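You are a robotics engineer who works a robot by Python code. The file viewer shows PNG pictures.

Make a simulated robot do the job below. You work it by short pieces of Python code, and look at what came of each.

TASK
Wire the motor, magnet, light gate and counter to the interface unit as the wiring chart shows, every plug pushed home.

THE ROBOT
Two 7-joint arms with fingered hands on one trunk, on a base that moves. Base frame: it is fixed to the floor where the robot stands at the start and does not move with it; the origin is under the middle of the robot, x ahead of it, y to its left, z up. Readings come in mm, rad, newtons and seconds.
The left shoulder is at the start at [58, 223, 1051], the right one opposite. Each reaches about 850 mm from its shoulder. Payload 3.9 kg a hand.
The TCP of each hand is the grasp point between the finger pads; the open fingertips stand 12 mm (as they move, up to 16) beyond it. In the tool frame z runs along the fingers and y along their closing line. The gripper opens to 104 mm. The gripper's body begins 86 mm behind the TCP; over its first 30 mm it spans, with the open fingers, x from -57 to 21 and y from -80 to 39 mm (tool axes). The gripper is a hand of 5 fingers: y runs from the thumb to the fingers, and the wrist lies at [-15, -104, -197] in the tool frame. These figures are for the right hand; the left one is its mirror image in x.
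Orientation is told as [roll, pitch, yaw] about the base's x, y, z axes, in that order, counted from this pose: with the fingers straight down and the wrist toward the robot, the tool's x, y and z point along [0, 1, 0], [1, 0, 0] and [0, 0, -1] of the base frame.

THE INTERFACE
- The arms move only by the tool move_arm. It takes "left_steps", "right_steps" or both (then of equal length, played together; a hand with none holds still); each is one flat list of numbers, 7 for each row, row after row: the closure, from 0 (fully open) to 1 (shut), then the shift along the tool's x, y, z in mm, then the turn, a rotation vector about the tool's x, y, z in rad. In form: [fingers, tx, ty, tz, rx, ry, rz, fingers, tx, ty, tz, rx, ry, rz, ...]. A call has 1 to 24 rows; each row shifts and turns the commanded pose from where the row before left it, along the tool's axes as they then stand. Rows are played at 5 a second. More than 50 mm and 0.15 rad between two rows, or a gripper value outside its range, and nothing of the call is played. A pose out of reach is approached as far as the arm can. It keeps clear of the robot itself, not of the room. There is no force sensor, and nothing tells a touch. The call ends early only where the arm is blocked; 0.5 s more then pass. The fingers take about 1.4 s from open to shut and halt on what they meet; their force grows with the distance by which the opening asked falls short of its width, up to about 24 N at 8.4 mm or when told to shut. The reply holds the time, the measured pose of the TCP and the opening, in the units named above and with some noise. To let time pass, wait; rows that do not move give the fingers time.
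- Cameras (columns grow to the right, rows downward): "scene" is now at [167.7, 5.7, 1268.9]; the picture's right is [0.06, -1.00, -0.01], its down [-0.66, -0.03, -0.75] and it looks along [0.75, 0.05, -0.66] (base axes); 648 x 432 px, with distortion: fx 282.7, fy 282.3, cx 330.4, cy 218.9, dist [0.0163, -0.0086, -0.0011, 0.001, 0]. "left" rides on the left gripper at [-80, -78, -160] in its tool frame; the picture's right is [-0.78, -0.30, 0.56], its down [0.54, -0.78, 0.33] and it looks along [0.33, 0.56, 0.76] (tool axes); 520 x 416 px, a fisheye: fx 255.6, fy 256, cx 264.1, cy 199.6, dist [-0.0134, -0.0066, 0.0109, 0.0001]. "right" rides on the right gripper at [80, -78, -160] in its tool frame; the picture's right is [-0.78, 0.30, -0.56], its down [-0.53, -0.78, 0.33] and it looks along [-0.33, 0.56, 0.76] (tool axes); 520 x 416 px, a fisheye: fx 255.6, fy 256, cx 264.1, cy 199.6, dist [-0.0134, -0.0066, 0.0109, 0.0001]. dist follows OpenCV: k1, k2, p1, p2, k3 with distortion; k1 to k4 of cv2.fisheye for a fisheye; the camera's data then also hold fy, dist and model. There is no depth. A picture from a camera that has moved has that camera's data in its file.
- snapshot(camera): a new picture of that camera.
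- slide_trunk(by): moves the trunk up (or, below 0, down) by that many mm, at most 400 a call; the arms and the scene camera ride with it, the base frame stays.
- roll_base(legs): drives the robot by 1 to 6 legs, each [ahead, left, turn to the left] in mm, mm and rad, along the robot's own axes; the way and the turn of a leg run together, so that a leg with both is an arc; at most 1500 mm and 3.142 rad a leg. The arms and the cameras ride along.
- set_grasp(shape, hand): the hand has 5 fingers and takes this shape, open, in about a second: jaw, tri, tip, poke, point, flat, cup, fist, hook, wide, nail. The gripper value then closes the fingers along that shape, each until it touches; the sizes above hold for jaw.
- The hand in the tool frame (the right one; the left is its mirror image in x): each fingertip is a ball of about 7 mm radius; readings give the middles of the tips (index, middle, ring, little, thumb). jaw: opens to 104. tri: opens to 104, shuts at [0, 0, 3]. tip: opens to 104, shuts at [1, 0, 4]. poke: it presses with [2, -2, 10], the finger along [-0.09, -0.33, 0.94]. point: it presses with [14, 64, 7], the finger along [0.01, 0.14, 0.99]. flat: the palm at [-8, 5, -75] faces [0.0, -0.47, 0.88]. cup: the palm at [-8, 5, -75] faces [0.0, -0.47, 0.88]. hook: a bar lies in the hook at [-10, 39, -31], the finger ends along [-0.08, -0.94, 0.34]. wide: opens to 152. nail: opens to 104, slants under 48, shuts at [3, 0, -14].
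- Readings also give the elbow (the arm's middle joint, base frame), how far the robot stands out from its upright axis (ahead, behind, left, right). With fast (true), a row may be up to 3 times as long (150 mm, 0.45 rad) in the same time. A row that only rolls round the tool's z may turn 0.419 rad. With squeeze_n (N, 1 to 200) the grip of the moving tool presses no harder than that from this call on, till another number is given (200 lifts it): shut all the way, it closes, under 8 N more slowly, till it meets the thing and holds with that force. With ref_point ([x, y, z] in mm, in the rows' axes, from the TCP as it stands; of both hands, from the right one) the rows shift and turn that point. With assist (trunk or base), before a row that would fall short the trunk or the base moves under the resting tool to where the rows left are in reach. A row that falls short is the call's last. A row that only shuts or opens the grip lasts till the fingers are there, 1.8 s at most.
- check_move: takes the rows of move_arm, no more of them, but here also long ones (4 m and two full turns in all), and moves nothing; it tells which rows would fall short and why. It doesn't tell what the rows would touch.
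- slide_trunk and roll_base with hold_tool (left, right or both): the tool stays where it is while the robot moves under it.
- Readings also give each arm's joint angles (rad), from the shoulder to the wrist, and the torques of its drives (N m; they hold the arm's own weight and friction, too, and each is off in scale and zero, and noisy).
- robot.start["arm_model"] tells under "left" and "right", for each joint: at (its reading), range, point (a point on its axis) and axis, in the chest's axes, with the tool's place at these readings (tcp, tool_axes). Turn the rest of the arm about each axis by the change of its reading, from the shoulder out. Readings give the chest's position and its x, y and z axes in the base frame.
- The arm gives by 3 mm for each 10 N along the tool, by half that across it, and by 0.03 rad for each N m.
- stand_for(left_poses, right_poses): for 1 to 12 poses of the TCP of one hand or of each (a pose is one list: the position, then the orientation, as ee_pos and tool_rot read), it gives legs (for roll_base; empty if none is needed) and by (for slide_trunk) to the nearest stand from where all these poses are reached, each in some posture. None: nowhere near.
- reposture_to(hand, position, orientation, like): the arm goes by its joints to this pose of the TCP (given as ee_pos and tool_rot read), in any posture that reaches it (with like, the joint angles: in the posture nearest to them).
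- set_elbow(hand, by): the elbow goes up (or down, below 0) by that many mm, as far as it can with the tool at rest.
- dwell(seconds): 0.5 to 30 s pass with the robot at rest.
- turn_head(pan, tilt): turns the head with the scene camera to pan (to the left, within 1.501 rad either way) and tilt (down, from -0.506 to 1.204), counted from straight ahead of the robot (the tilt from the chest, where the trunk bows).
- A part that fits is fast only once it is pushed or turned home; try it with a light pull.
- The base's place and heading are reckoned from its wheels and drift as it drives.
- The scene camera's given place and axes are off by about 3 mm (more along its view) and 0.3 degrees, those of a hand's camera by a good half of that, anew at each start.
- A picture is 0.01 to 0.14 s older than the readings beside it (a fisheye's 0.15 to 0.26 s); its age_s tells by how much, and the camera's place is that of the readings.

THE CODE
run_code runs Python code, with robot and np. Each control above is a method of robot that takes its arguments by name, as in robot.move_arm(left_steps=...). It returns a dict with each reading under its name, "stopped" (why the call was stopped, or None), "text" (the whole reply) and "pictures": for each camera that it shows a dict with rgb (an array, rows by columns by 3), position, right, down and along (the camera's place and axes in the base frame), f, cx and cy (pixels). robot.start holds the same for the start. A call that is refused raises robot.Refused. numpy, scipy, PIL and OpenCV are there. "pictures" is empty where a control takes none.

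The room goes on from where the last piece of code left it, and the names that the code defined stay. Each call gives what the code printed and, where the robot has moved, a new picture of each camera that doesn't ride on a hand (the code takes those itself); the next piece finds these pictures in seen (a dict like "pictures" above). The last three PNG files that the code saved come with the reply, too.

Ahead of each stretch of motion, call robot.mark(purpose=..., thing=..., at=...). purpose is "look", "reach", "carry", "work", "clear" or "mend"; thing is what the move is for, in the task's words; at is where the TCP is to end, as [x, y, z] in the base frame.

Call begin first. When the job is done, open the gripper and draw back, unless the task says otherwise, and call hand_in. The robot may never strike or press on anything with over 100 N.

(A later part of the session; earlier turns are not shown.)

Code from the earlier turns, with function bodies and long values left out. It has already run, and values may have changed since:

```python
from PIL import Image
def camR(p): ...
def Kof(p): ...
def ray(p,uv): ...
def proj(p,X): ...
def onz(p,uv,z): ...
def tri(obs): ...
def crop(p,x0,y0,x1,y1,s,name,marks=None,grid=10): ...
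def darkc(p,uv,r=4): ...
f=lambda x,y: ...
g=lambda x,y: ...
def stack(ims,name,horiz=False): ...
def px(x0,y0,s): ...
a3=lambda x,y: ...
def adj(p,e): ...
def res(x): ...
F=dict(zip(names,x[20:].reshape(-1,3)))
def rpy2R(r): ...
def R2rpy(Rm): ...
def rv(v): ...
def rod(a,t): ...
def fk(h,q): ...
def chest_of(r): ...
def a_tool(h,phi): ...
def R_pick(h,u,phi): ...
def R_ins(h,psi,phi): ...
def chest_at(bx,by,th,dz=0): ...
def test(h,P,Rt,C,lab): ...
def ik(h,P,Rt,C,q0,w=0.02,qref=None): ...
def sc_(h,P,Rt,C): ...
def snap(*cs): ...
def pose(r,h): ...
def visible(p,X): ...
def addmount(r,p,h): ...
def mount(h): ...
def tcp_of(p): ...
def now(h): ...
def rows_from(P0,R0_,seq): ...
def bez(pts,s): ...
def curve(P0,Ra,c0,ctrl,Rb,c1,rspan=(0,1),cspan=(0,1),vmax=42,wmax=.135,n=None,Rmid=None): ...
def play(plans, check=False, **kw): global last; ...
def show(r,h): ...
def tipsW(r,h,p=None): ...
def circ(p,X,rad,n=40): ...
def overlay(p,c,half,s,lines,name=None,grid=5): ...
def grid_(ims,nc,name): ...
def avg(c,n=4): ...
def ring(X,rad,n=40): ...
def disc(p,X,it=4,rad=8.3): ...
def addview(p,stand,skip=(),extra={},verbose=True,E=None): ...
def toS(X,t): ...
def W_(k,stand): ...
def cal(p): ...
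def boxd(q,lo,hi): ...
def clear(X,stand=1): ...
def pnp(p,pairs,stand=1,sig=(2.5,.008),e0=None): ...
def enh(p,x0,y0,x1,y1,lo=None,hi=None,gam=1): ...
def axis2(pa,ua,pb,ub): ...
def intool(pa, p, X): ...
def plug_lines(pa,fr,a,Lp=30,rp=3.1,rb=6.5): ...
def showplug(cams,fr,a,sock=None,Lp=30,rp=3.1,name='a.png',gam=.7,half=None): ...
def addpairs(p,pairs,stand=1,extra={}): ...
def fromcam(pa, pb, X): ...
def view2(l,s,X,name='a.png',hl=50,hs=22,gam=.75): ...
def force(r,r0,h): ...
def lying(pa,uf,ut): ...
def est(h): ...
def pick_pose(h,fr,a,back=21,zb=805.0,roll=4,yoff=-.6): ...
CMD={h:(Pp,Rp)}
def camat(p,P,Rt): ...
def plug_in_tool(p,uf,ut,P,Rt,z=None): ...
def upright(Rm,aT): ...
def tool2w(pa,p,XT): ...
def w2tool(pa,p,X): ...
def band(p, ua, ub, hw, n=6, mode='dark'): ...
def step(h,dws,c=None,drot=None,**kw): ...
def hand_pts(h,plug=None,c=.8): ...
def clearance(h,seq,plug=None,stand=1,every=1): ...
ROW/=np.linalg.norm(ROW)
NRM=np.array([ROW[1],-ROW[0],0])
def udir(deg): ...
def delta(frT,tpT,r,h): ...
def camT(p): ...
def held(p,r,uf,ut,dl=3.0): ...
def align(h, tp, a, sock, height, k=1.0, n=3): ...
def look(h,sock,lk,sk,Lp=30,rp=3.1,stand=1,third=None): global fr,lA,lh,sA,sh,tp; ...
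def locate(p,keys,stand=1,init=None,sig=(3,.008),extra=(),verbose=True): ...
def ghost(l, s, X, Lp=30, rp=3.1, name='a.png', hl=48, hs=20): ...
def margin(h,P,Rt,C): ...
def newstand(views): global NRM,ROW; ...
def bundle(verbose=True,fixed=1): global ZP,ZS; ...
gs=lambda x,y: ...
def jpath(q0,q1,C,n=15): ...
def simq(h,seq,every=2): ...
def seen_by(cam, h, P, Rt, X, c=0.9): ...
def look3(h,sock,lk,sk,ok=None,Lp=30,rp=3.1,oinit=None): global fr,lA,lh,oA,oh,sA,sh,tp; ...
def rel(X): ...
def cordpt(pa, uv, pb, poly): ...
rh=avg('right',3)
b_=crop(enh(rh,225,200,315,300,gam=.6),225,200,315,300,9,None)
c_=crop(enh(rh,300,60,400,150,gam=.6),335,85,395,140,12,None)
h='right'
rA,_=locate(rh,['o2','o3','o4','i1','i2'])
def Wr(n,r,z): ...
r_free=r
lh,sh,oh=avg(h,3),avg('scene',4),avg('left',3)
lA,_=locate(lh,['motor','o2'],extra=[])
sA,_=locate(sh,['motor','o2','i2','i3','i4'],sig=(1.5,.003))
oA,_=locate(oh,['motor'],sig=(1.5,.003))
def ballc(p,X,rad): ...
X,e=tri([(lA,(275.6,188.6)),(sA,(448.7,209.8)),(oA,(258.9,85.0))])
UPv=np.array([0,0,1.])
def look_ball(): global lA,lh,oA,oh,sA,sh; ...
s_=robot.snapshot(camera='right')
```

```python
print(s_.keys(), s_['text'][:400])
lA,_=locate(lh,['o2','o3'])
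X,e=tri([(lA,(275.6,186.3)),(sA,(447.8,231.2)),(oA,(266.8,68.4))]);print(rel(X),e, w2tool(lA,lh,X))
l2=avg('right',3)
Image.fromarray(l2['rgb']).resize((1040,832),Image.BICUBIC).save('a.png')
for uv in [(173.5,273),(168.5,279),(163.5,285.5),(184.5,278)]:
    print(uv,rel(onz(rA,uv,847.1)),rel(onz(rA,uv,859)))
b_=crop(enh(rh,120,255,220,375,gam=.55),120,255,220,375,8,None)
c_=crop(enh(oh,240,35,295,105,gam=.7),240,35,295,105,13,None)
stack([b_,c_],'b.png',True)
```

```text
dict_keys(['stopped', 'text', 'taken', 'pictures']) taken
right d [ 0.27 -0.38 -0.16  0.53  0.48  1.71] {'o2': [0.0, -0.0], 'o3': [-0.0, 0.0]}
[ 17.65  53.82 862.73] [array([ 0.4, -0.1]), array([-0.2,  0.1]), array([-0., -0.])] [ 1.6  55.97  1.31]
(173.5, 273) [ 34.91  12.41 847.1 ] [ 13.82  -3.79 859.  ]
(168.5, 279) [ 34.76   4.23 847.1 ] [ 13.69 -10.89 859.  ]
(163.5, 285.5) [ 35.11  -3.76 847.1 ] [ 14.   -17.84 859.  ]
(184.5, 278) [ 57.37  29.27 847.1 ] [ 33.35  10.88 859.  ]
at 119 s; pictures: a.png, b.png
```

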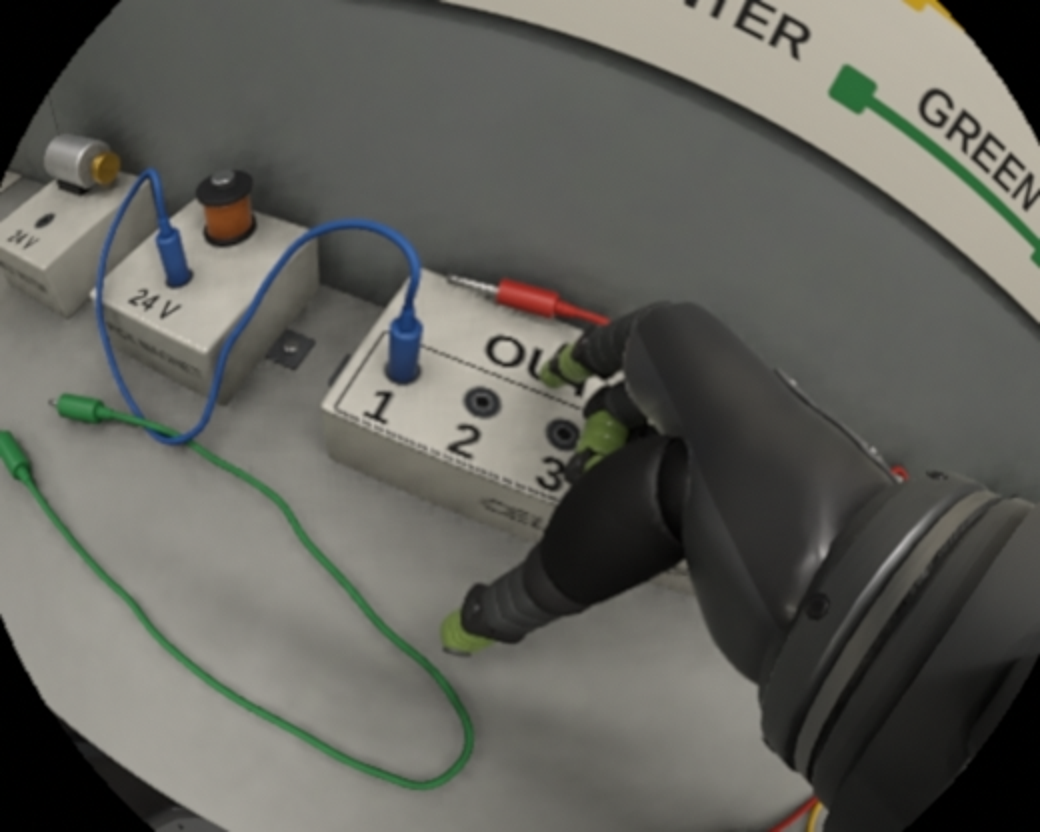

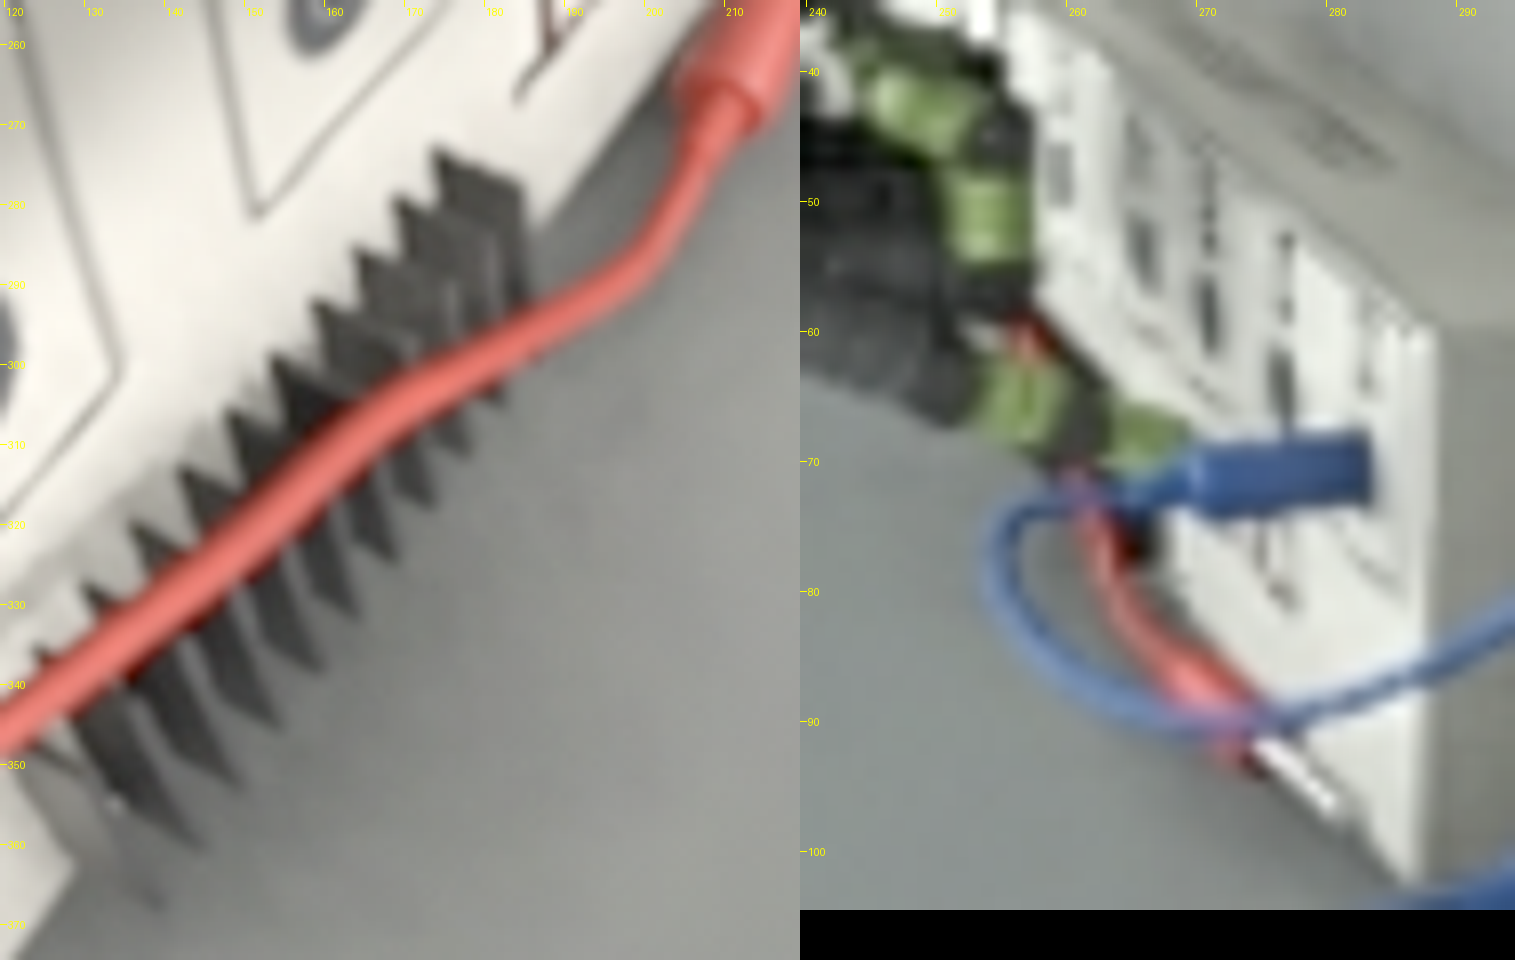

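```python
ps=[snap('right') for _ in range(6)]
grid_([crop(enh(p,255,160,305,210,gam=.7),255,160,305,210,9,None) for p in ps],3,'a.png')
s2=avg('scene',4)
d=np.abs(s2['rgb'].astype(float)-sh['rgb']).max(2)
Image.fromarray(np.clip(d*6,0,255).astype(np.uint8)).resize((1296,864)).save('b.png')
print(ps[0]['r'])
```

```text
{'stopped': None, 'taken': ''}
at 124 s; pictures: a.png, b.png
```

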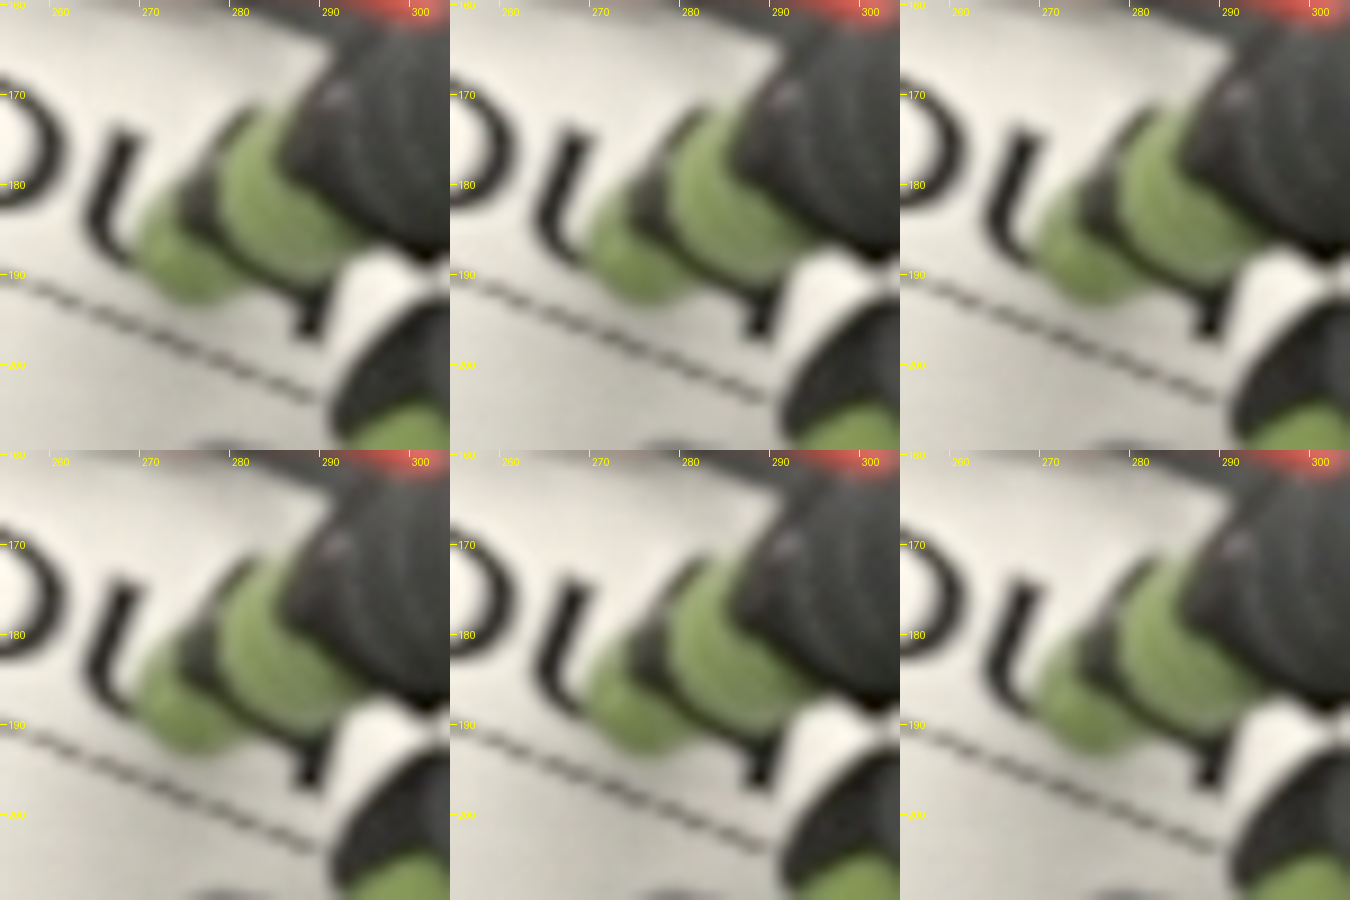

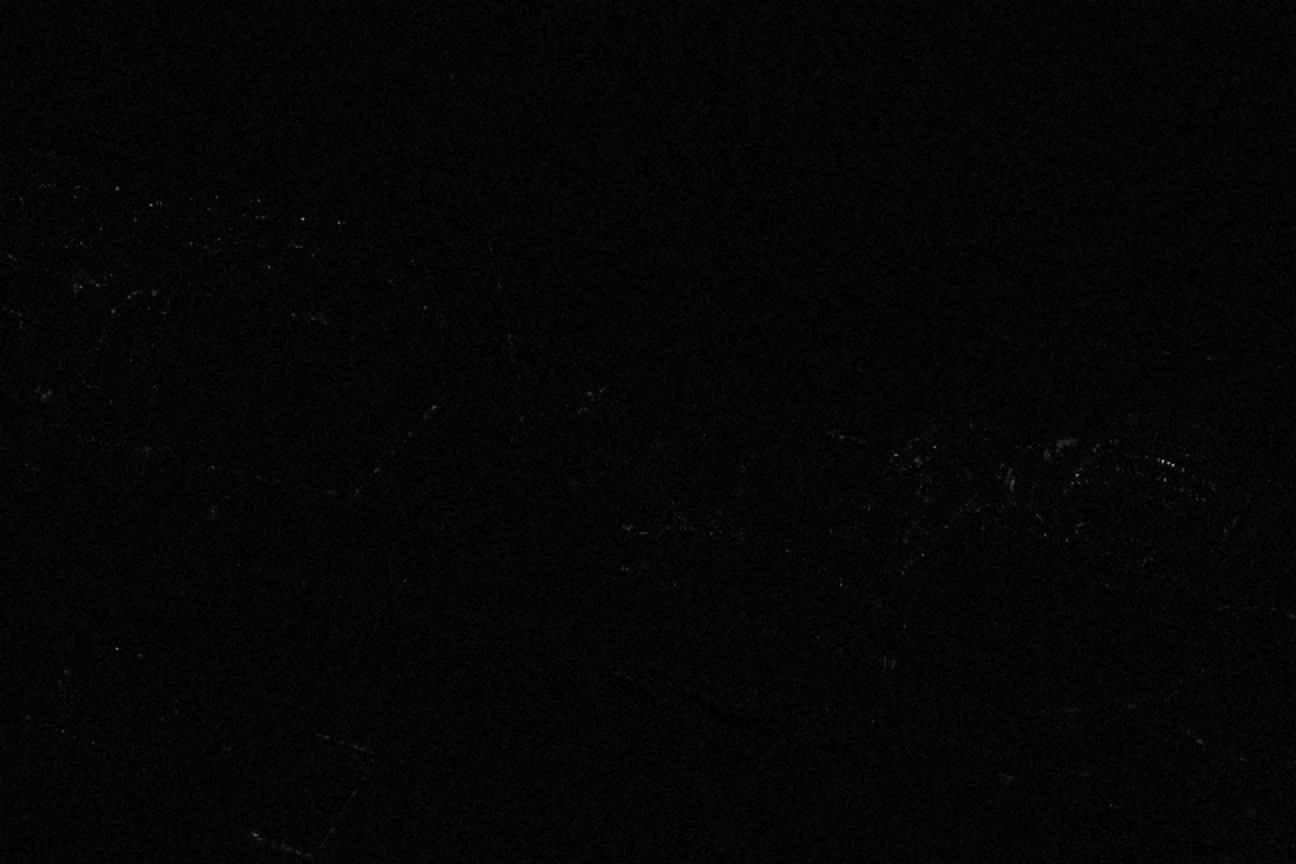

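```python
for uv in [(200,286.5),(196,289.5),(192,292),(186,296),(180,299.5),(170,304),(160,312),(150,321)]:
    print(uv,rel(onz(rA,uv,861.5)),rel(onz(rA,uv,863)))
for uv in [(180.5,305),(177,311),(185,290)]: print('fin back top',rel(onz(rA,uv,859)))
B0=Wr(17.6,53.8,861.5)
way=[Wr(24,50,868),Wr(45,33,876),Wr(61,20,875),Wr(65.5,20,868),Wr(66,22,861),Wr(62,23,859),Wr(53,24,858.5),Wr(41,25,858),Wr(29,26,858),Wr(17,27,858),Wr(10,28,858)]
P0,Ra=CMD[h];seq=[(P0+w-B0,Ra,0) for w in way]
for n,x,rad in hand_pts(h,None,0):
    if n[:3] in('pip','dip','tip'): print(n,rel(seq[4][0]+Ra@np.array(x,float)).round(0),rad,rel(seq[-1][0]+Ra@np.array(x,float)).round(0))
```

```text
(200, 286.5) [ 66.22  33.47 861.5 ] [ 62.45  30.64 863.  ]
(196, 289.5) [ 62.06  25.2  861.5 ] [ 58.37  22.52 863.  ]
(192, 292) [ 57.5   17.48 861.5 ] [ 53.9   14.96 863.  ]
(186, 296) [ 51.52   6.74 861.5 ] [ 48.04   4.43 863.  ]
(180, 299.5) [ 45.49  -3.01 861.5 ] [ 42.13  -5.13 863.  ]
(170, 304) [ 35.18 -17.23 861.5 ] [ 32.01 -19.08 863.  ]
(160, 312) [ 29.6  -30.55 861.5 ] [ 26.54 -32.13 863.  ]
(150, 321) [ 25.49 -42.9  861.5 ] [ 22.52 -44.24 863.  ]
fin back top [ 58.7    0.15 859.  ]
fin back top [ 59.86  -6.4  859.  ]
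fin back top [ 48.1    9.95 859.  ]
pipI [ 56.   7. 897.] 10 [ -0.  13. 894.]
dipI [ 60.  12. 877.] 8 [  4.  18. 874.]
tipI [ 66.  19. 860.] 7 [ 10.  25. 857.]
tipT [-51.  19. 851.] 8.3 [-107.   25.  848.]
dipM [ 13.  -3. 883.] 9 [-43.   3. 880.]
dipR [ 11. -20. 882.] 9 [-45. -14. 879.]
dipL [  6. -37. 883.] 9 [-50. -31. 880.]
pipM [ 44.  -3. 884.] 9 [-12.   3. 881.]
pipR [ 40. -21. 883.] 9 [-16. -15. 880.]
pipL [ 34. -40. 885.] 9 [-22. -34. 882.]
at 124 s; pictures: none, as the robot has not moved
```

```python
way=[Wr(24,49,868),Wr(44,31,876),Wr(60,18,876),Wr(65.5,17,870),Wr(66,18,863),Wr(65,21,859.5),Wr(59,23,858.5),Wr(50,24,858)]
P0,Ra=CMD[h];seq=[(P0+w-B0,Ra,0) for w in way]
robot.mark(purpose='mend',thing='red plug lying at the wall on the interface unit',at=[float(x) for x in seq[-1][0]])
r=play({h:(P0,Ra,seq)});CMD[h]=seq[-1][:2];show(r,h);print(force(r,r_free,h)[0],pose(r,h)[0]-CMD[h][0])
look_ball()
```

```text
t 125.8 right pos [791.9, 60.8, 854.1] rot [0.385, -0.088, 0.052] w 102.8 tips [-0.1, 57.2, 2.6] [-0.2, -59.4, 1.9] 
 q [1.213, 1.04, -1.012, 1.981, 0.866, -1.101, 1.244] tau [12.09, 3.97, 6.46, 0.79, -0.43, 0.5, 0.04] el [524.5, -288.7, 969.8] chest [206.4, 139.4, 1057.6]
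[-0.31  0.15 -1.15] [-0.5  -0.49 -0.34]
ball [ 48.81  23.56 856.72]
at 126 s; pictures: scene, a.png, b.png
```

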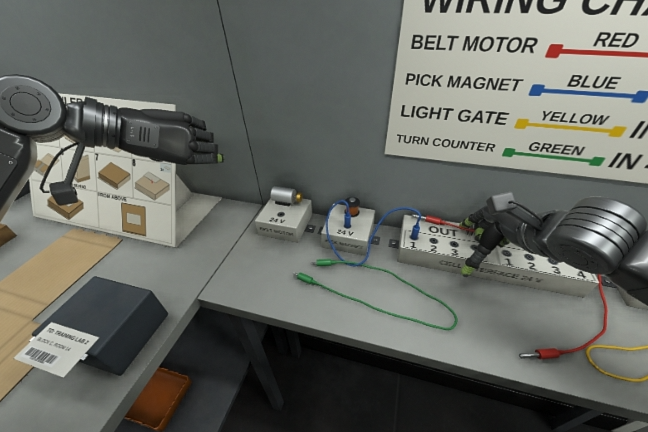

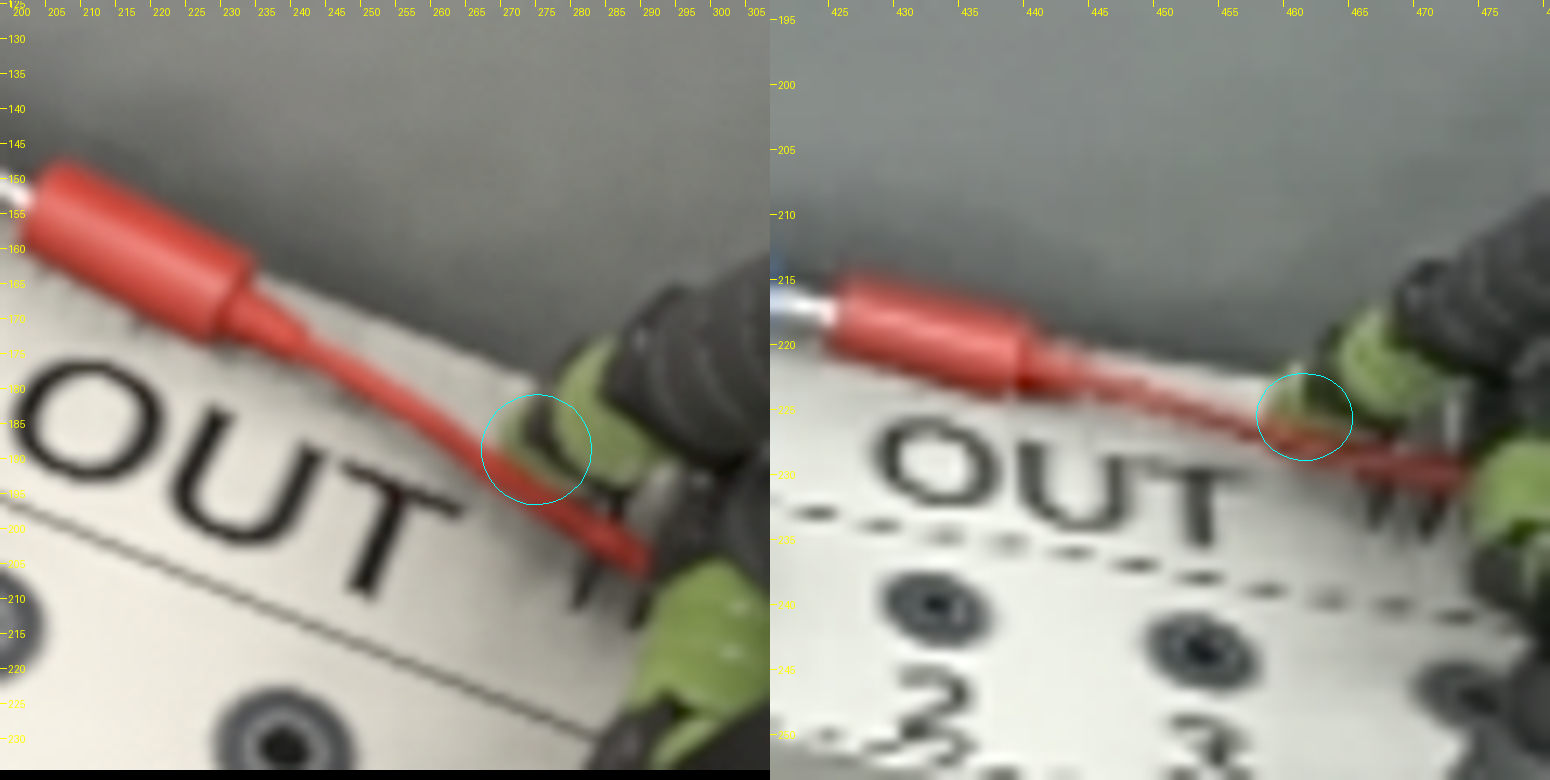

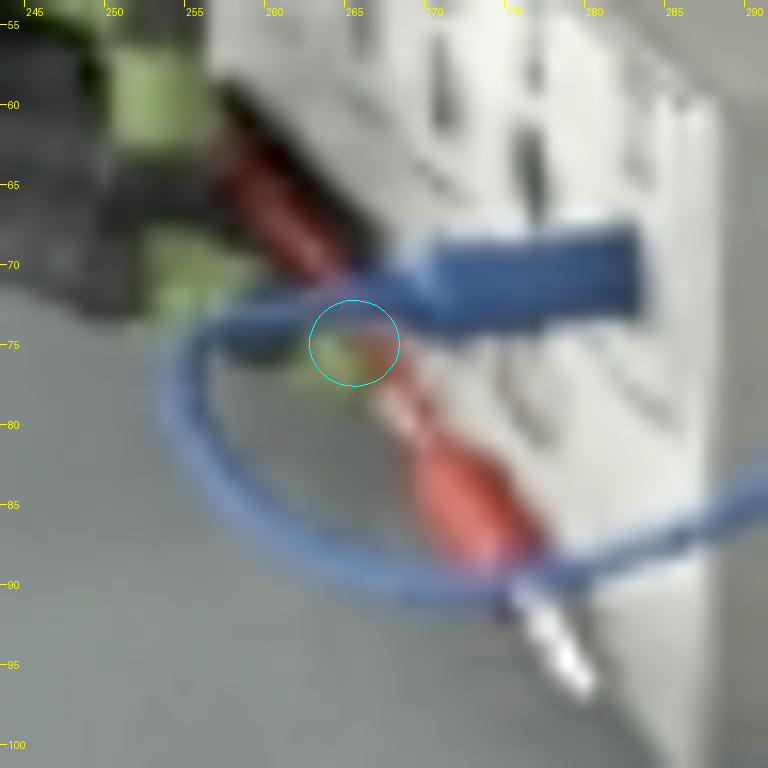

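```python
dd=[-6*NRM+1*ROW,-11*NRM+2*ROW,-11*NRM+2*ROW,-10*NRM+2*ROW,-5*NRM+1*ROW]
robot.mark(purpose='mend',thing='red plug lying at the wall on the interface unit',at=[float(x) for x in CMD[h][0]+sum(dd)])
r=step(h,dd)
look_ball()
```

```text
moved [-42.9   6.3  -0.2] asked [-43.38   5.57   0.  ] lag [-0.02  0.24 -0.54] F [-1.1  -0.58 -0.78]
t 127.3 right pos [749.0, 67.1, 853.9] rot [0.385, -0.088, 0.052] w 96.6 tips [-0.1, 57.7, 2.0] [-0.2, -59.4, 1.9] 
 q [1.173, 1.082, -1.002, 2.142, 0.812, -1.162, 1.358] tau [11.26, 4.16, 6.19, 1.65, -0.49, 0.38, 0.1] el [511.7, -301.7, 971.8] chest [206.4, 139.4, 1057.6]
ball [  4.65  32.02 855.4 ]
at 130 s; pictures: scene, a.png, b.png
```

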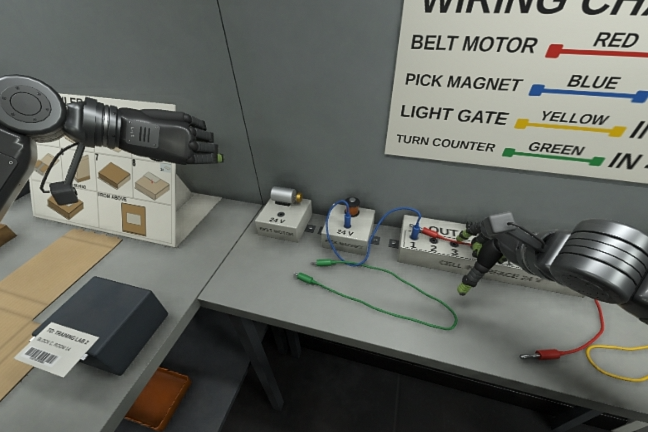

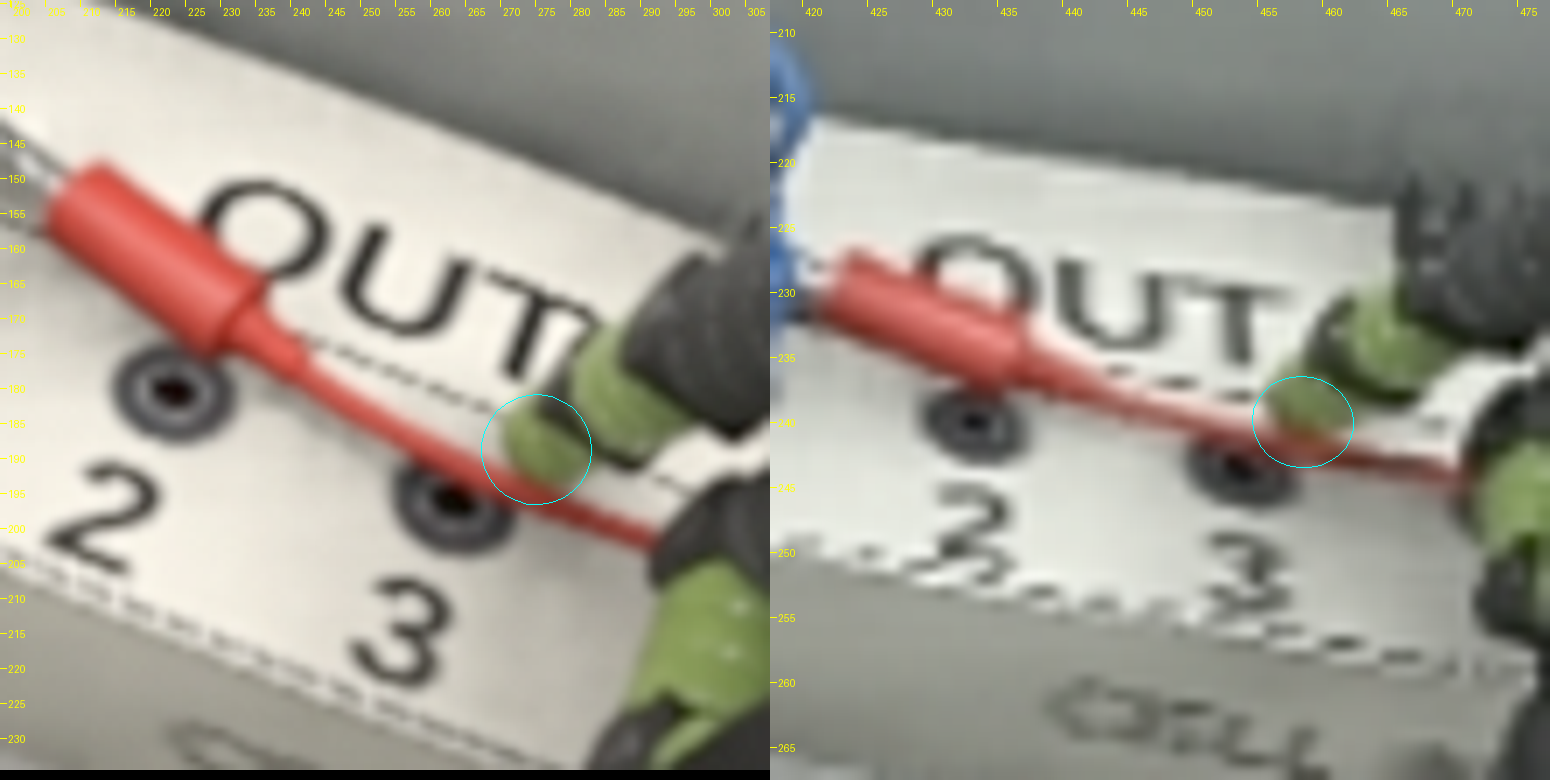

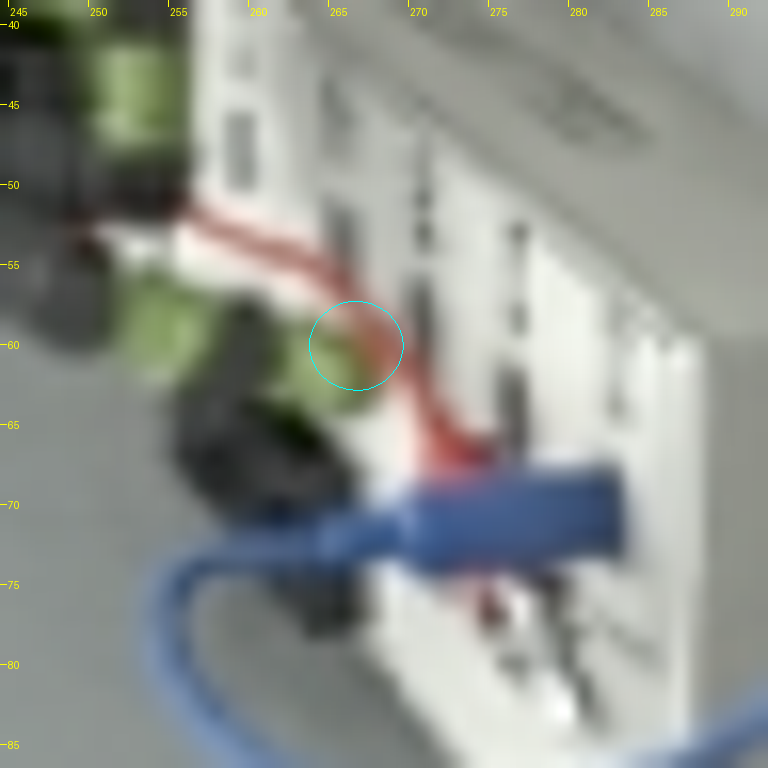

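```python
lA,_=locate(lh,['o2','o3'])
f1=onz(lA,(210,152.5),856);r1=onz(lA,(232,169),856.5);print(rel(f1),rel(r1),np.linalg.norm(f1-r1))
a1_=(f1-r1)*[1,1,0];a1_/=np.linalg.norm(a1_);print(a1_)
phi=np.radians(68)
Rp=R_pick(h,a1_,phi);G=f1-20*a1_;G[2]=880
Ph=G-Rp@np.array([2,0,-8.])
robot.mark(purpose='reach',thing='red plug',at=[float(x) for x in Ph])
r=robot.set_grasp(shape='nail',hand='right');last=r;show(r,h);print(r['right_fingertips'])
P0,Ra=CMD[h]
seq=curve(P0,Ra,0,[P0+[3,0,40],Ph+[-25,-10,20],Ph],Rp,.74,rspan=(.15,.9),cspan=(.2,.85),n=9)
clearance(h,seq)
```

```text
right d [ -0.68  -0.66   0.96   1.13  -0.71 -27.94] {'o2': [-0.0, 0.1], 'o3': [0.0, -0.1]}
[ 15.59 100.87 856.  ] [  6.8   74.73 856.5 ] 27.585561776640816
[ 0.26  0.96 -0.  ]
t 130.9 right pos [748.7, 67.2, 854.0] rot [0.383, -0.088, 0.053] w 96.6 tips [-0.1, 57.7, 2.0] [-0.2, -59.4, 1.9] 
 q [1.173, 1.082, -1.0, 2.142, 0.813, -1.162, 1.356] tau [11.73, 3.92, 6.29, 1.13, -0.54, 0.41, 0.09] el [514.6, -302.4, 972.1] chest [206.5, 139.4, 1057.6]
[[-0.1, 57.7, 2.0], [-9.5, -4.0, -47.7], [-24.6, -7.4, -55.9], [-37.1, -9.0, -62.0], [-0.2, -59.4, 1.9]]
0 [750.  68. 862.] 0.0 [(10.5, 'tipI', 'iface'), (22.4, 'dipI', 'fins'), (31.5, 'pipR', 'iface')]
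1 [754.  73. 875.] 0.02 [(19.6, 'tipI', 'fins'), (25.2, 'dipI', 'fins'), (38.4, 'pipI', 'fins')]
2 [760.  80. 882.] 0.16 [(24.9, 'tipI', 'fins'), (29.9, 'dipI', 'fins'), (38.6, 'pipM', 'fins')]
3 [767.  90. 885.] 0.31 [(30.1, 'tipI', 'iface'), (33.8, 'dipI', 'fins'), (37.2, 'pipM', 'fins')]
4 [776. 100. 886.] 0.45 [(29.8, 'tipI', 'iface'), (32.4, 'tipT', 'iface'), (35.2, 'pipR', 'fins')]
5 [785. 109. 884.] 0.59 [(25.3, 'tipT', 'iface'), (27.0, 'tipI', 'iface'), (29.8, 'pipR', 'fins')]
6 [795. 118. 880.] 0.74 [(21.1, 'tipT', 'iface'), (22.1, 'tipI', 'iface'), (24.7, 'pipR', 'fins')]
7 [802. 123. 875.] 0.74 [(13.7, 'tipT', 'plugo1'), (17.1, 'tipI', 'iface'), (20.5, 'pipI', 'wall')]
8 [806. 125. 872.] 0.74 [(11.3, 'tipT', 'plugo1'), (14.2, 'tipI', 'iface'), (16.5, 'pipI', 'wall')]
at 131 s; pictures: scene
```

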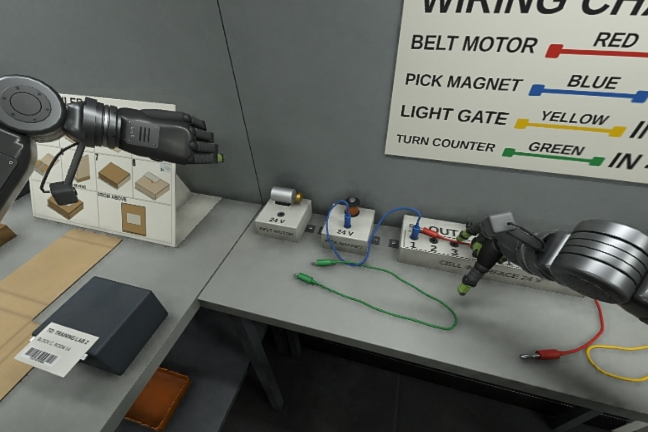

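```python
r=play({h:(P0,Ra,seq)},squeeze_n=5);CMD[h]=seq[-1][:2];show(r,h);r_free=r;print(r['right_fingertips'])
snap(h);lh,sh,oh=avg(h,3),avg('scene',3),avg('left',2)
lA,_=locate(lh,['motor','o2']);sA,_=locate(sh,['motor','i2','i3','i4'],sig=(1.5,.003));oA,_=locate(oh,['motor'],sig=(1.5,.003))
bb=np.array(r['right_fingertips'])[[0,4]]
ims=[]
for p,hf in [(lA,60),(sA,30),(oA,24)]:
    c=proj(p,tool2w(lA,lh,bb.mean(0))+[0,0,-8])[0]
    ims.append(overlay(enh(p,int(c[0])-hf,int(c[1])-hf,int(c[0])+hf,int(c[1])+hf,gam=.6),c,hf,int(900/2/hf),[(ballc(p,tool2w(lA,lh,b),7),(0,255,255)) for b in bb]))
stack(ims[:2],'a.png',True);ims[2].save('b.png')
```

```text
t 135.9 right pos [807.3, 124.8, 870.6] rot [0.381, 0.0, -0.264] w 27.2 tips [2.3, 20.7, -14.2] [2.7, -21.2, -15.3] 
 q [1.333, 0.735, -1.049, 1.878, 0.709, -1.506, 1.599] tau [14.8, 2.13, 5.95, 1.75, -0.63, 0.33, -0.01] el [581.4, -204.9, 961.7] chest [206.4, 140.2, 1058.4]
[[2.3, 20.7, -14.2], [-9.5, -4.0, -47.7], [-25.8, -7.5, -55.1], [-35.3, -7.6, -60.4], [2.7, -21.2, -15.3]]
no sockets found
right d [0. 0. 0. 0. 0. 0.] {}
scene d [-0.07  0.06 -0.36 -0.18  0.04  0.14] {'motor': [-0.0, -0.0], 'i2': [0.0, 0.0]}
left d [ 0.14  1.26  0.1  -1.37  0.12  0.53] {'motor': [0.0, 0.0]}
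at 136 s; pictures: scene, a.png, b.png
```

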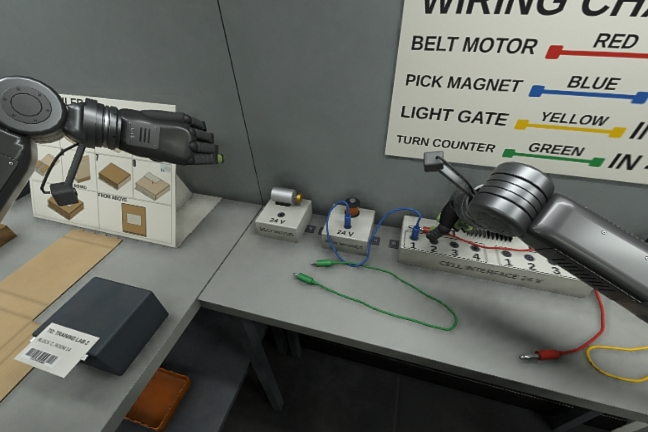

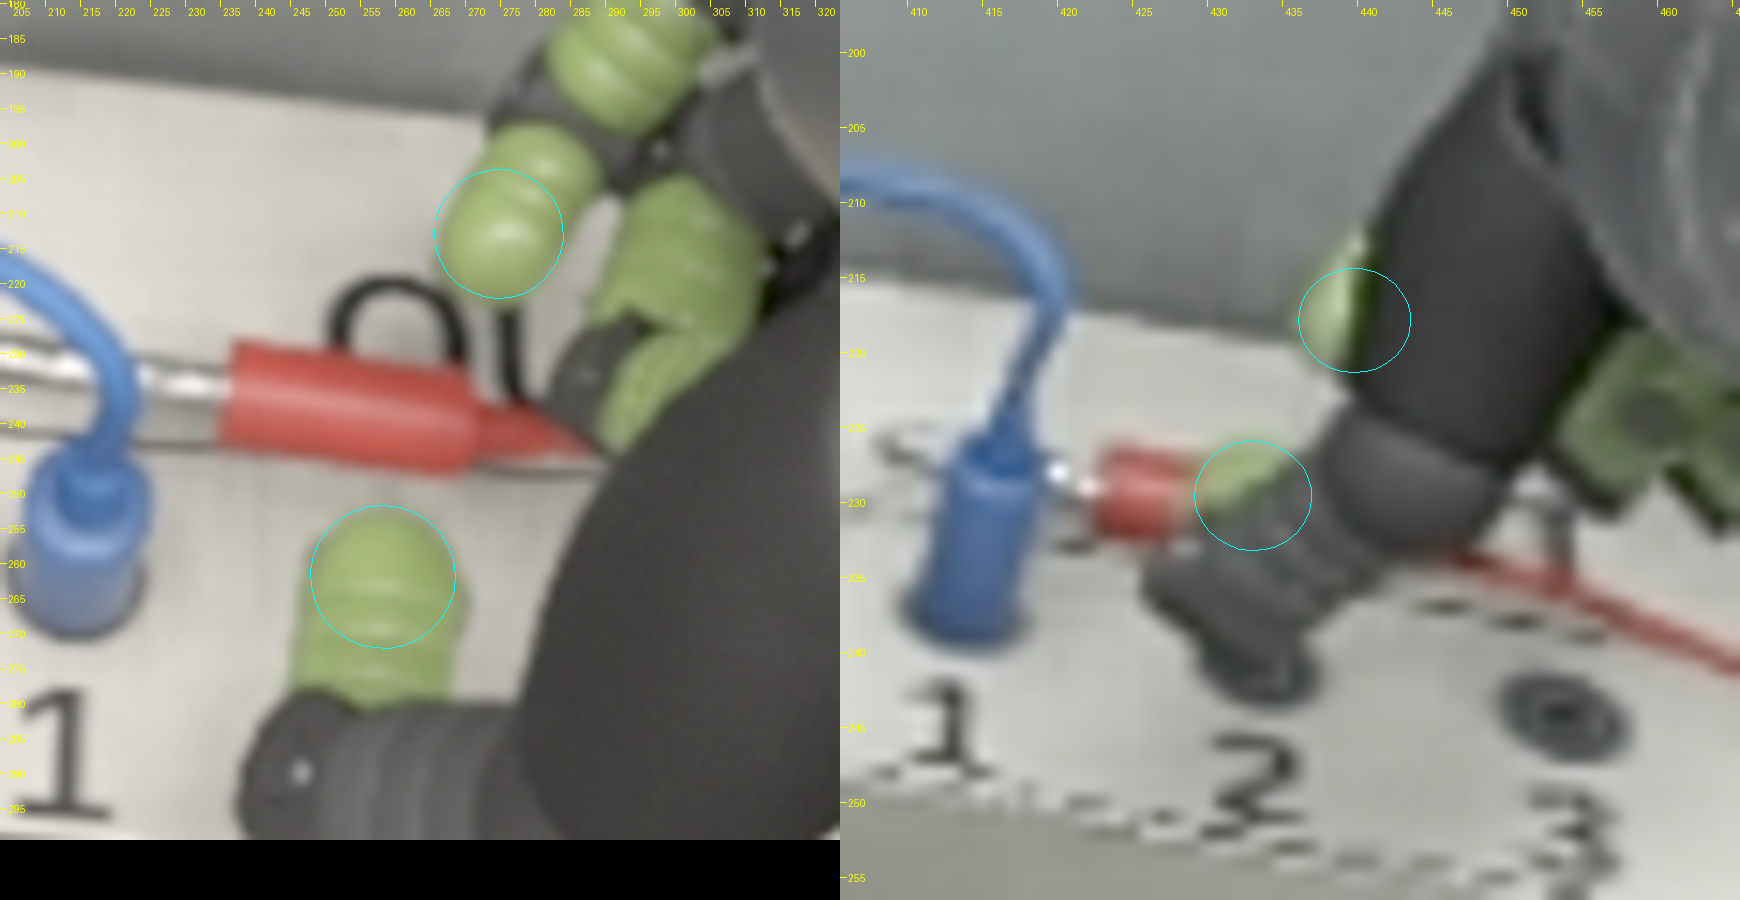

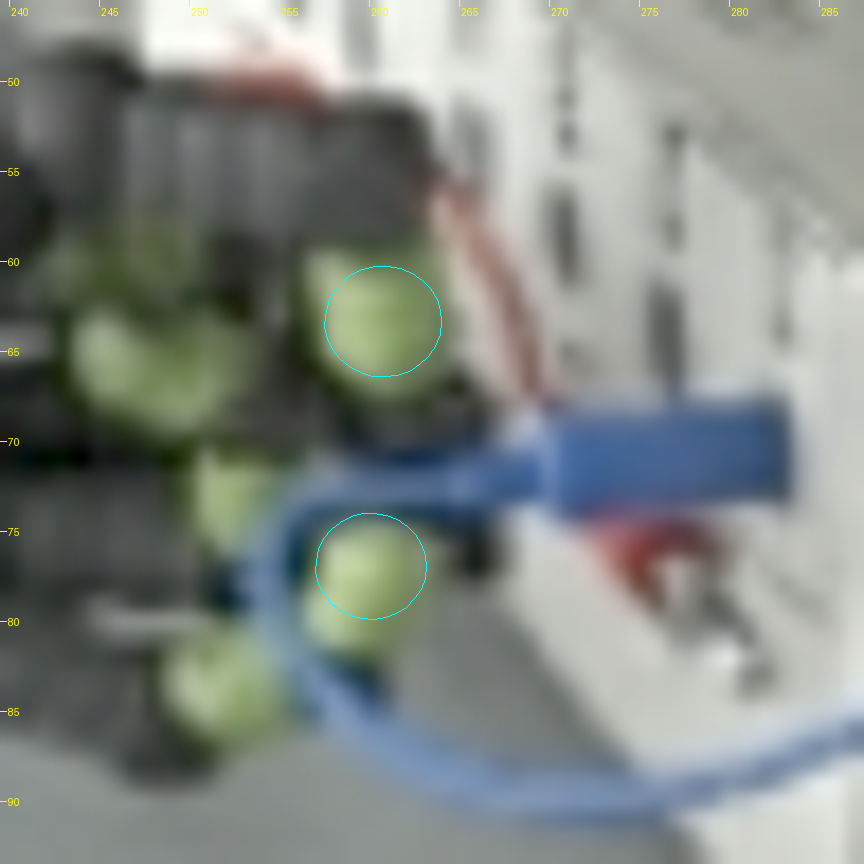

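```python
Image.fromarray(lh['rgb']).resize((1040,832),Image.BICUBIC).save('c.png')
lA=cal(lh)
for z in (853.6,856):
    f1=onz(lA,(235.6,236.0),z);r1=onz(lA,(269.8,240.0),z);print(z,rel(f1),rel(r1),np.linalg.norm(f1-r1))
    print('scene',rel(onz(sA,(422.7,229.2),z)))
print(tri([(lA,(235.6,236.0)),(sA,(422.7,229.2)),(oA,(276.0,76.3))]))
print([rel(tool2w(lA,lh,b)) for b in bb], [rel(x) for x in tipsW(last,h)])
print(rel(tri([(lA,(274.8,214.5)),(oA,(260.2,77.6)),(sA,(439.6,218.3))])[0]),rel(tri([(lA,(258.0,263.5)),(oA,(260.8,63.6)),(sA,(433,229.8))])[0]))
f1=onz(lA,(235.6,236.0),855);r1=onz(lA,(269.8,240.0),855.5);a1_=(f1-r1)/np.linalg.norm(f1-r1)
ims=[]
for p,hf in [(lA,60),(sA,26)]:
    c=proj(p,f1)[0]
    ims.append(overlay(enh(p,int(c[0])-hf,int(c[1])-hf,int(c[0])+hf,int(c[1])+hf,gam=.6),c,hf,int(900/2/hf),plug_lines(p,f1,a1_)+[(ring(F['o1'],8.2),(0,255,0)),(ring(F['o1']+[0,0,30],6.5),(0,255,0))]))
stack(ims,'a.png',True)
```

```text
853.6 [ 21.05  99.2  853.6 ] [ 19.99  69.86 853.6 ] 29.354603114402025
scene [ 22.3  100.58 853.6 ]
856 [ 20.03  99.47 856.  ] [ 18.98  70.49 856.  ] 28.994766589268814
scene [ 19.61 100.97 856.  ]
(array([815.93, 142.52, 855.9 ]), [array([-0.9, -0.2]), array([ 0.4, -0.1]), array([ 0.1, -0.2])])
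[array([ 29.29,  73.73, 884.99]), array([-10.49,  86.88, 886.19])] [array([ 29.25,  73.5 , 884.64]), array([-10.53,  86.66, 885.81])]
[ 29.52  73.83 884.21] [-10.85  87.04 886.02]
at 136 s; pictures: c.png, a.png
```

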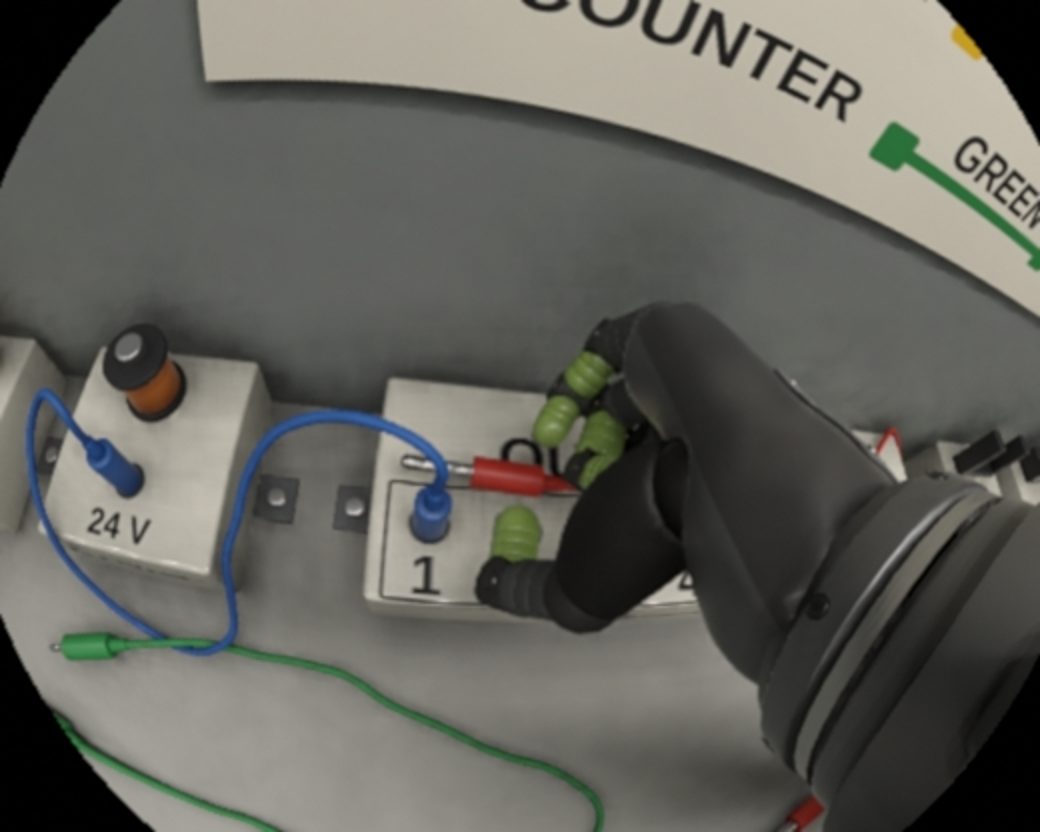

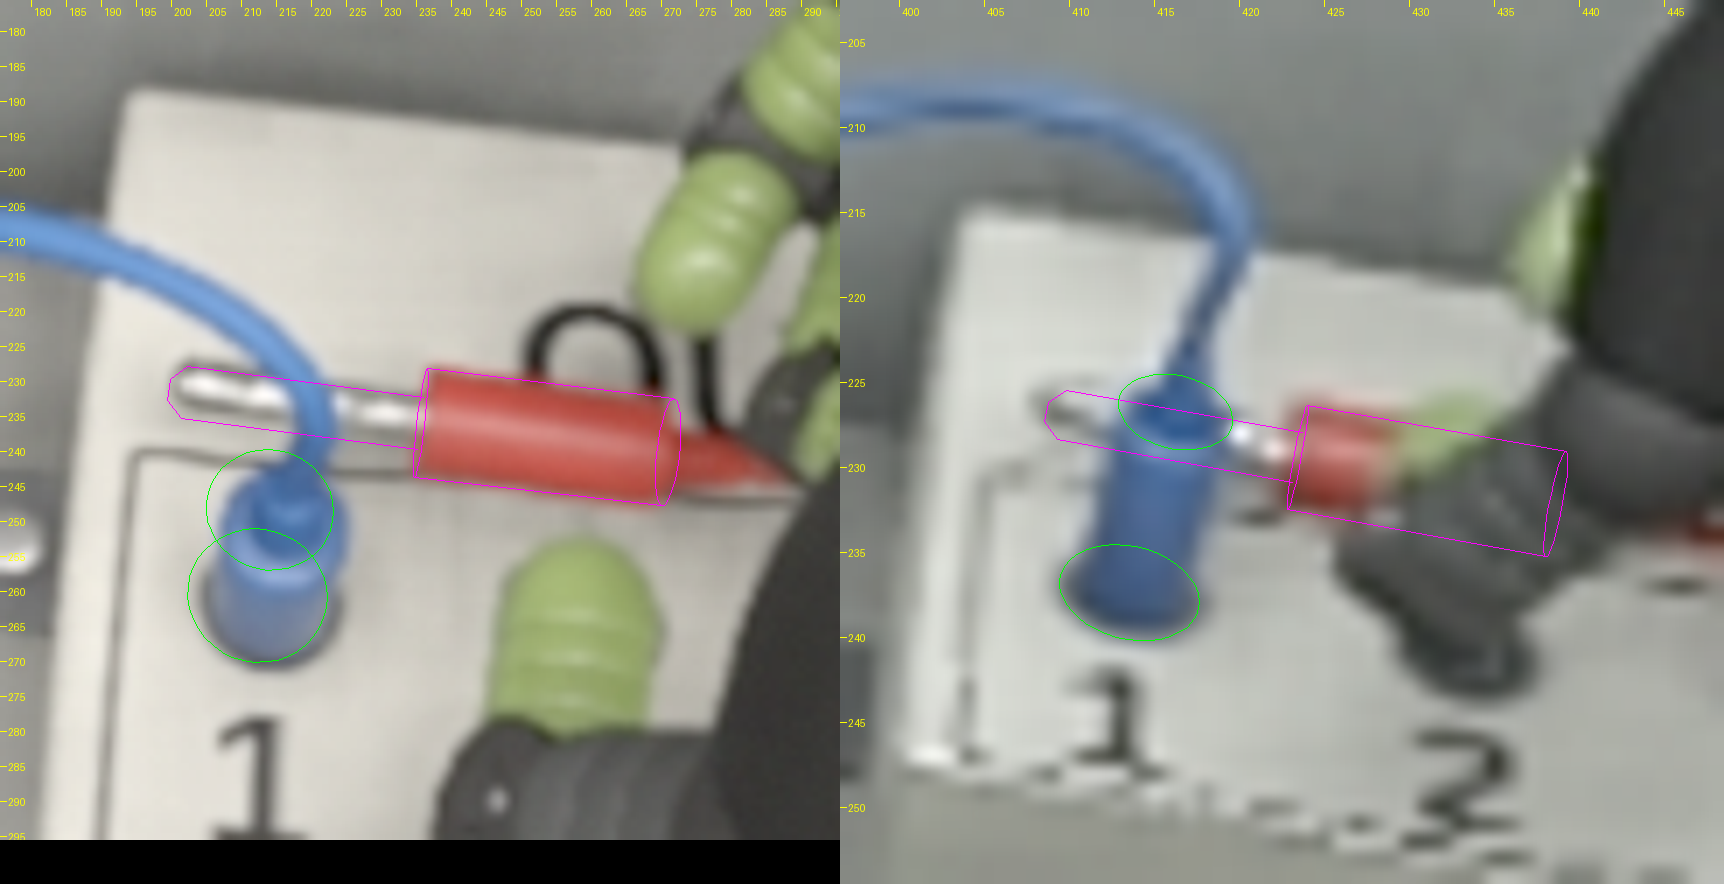

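```python
b_=crop(enh(lh,225,140,335,320,gam=.5),225,140,335,320,5,None)
c_=crop(enh(oh,215,30,285,105,gam=.55),215,30,285,105,12,None)
stack([b_,c_],'a.png',True)
q=camT(lh)
def ontool(q,uv,x):
    d=ray(q,uv);return q['position']+d*(x-q['position'][0])/d[0]
for n,uv,x in [('dip',(283.5,196),2.5),('dipback',(274,192),2.5),('pip',(303,172),4),('pipback',(296,165),4),('ipT',(247,290),2.7),('ipTback',(237.5,290),2.7)]:
    X=ontool(q,uv,x);print(n,X,rel(tool2w(lA,lh,X)),proj(oA,tool2w(lA,lh,X)))
```

```text
dip [  2.5   34.91 -19.34] [ 42.24  67.62 889.83] [[257.53  81.16]]
dipback [ 2.5  47.56 -0.84] [ 56.4   70.17 872.64] [[265.06  85.75]]
pip [  4.    48.11 -39.7 ] [ 52.84  57.6  909.28] [[248.56  84.71]]
pipback [  4.    63.91 -26.2 ] [ 69.41  57.39 896.73] [[253.98  89.8 ]]
ipT [  2.7  -42.   -13.46] [-30.02  94.08 884.5 ] [[262.3   56.19]]
ipTback [  2.7  -41.47   0.14] [-27.93  98.71 871.87] [[268.74  57.06]]
at 136 s; pictures: a.png
```

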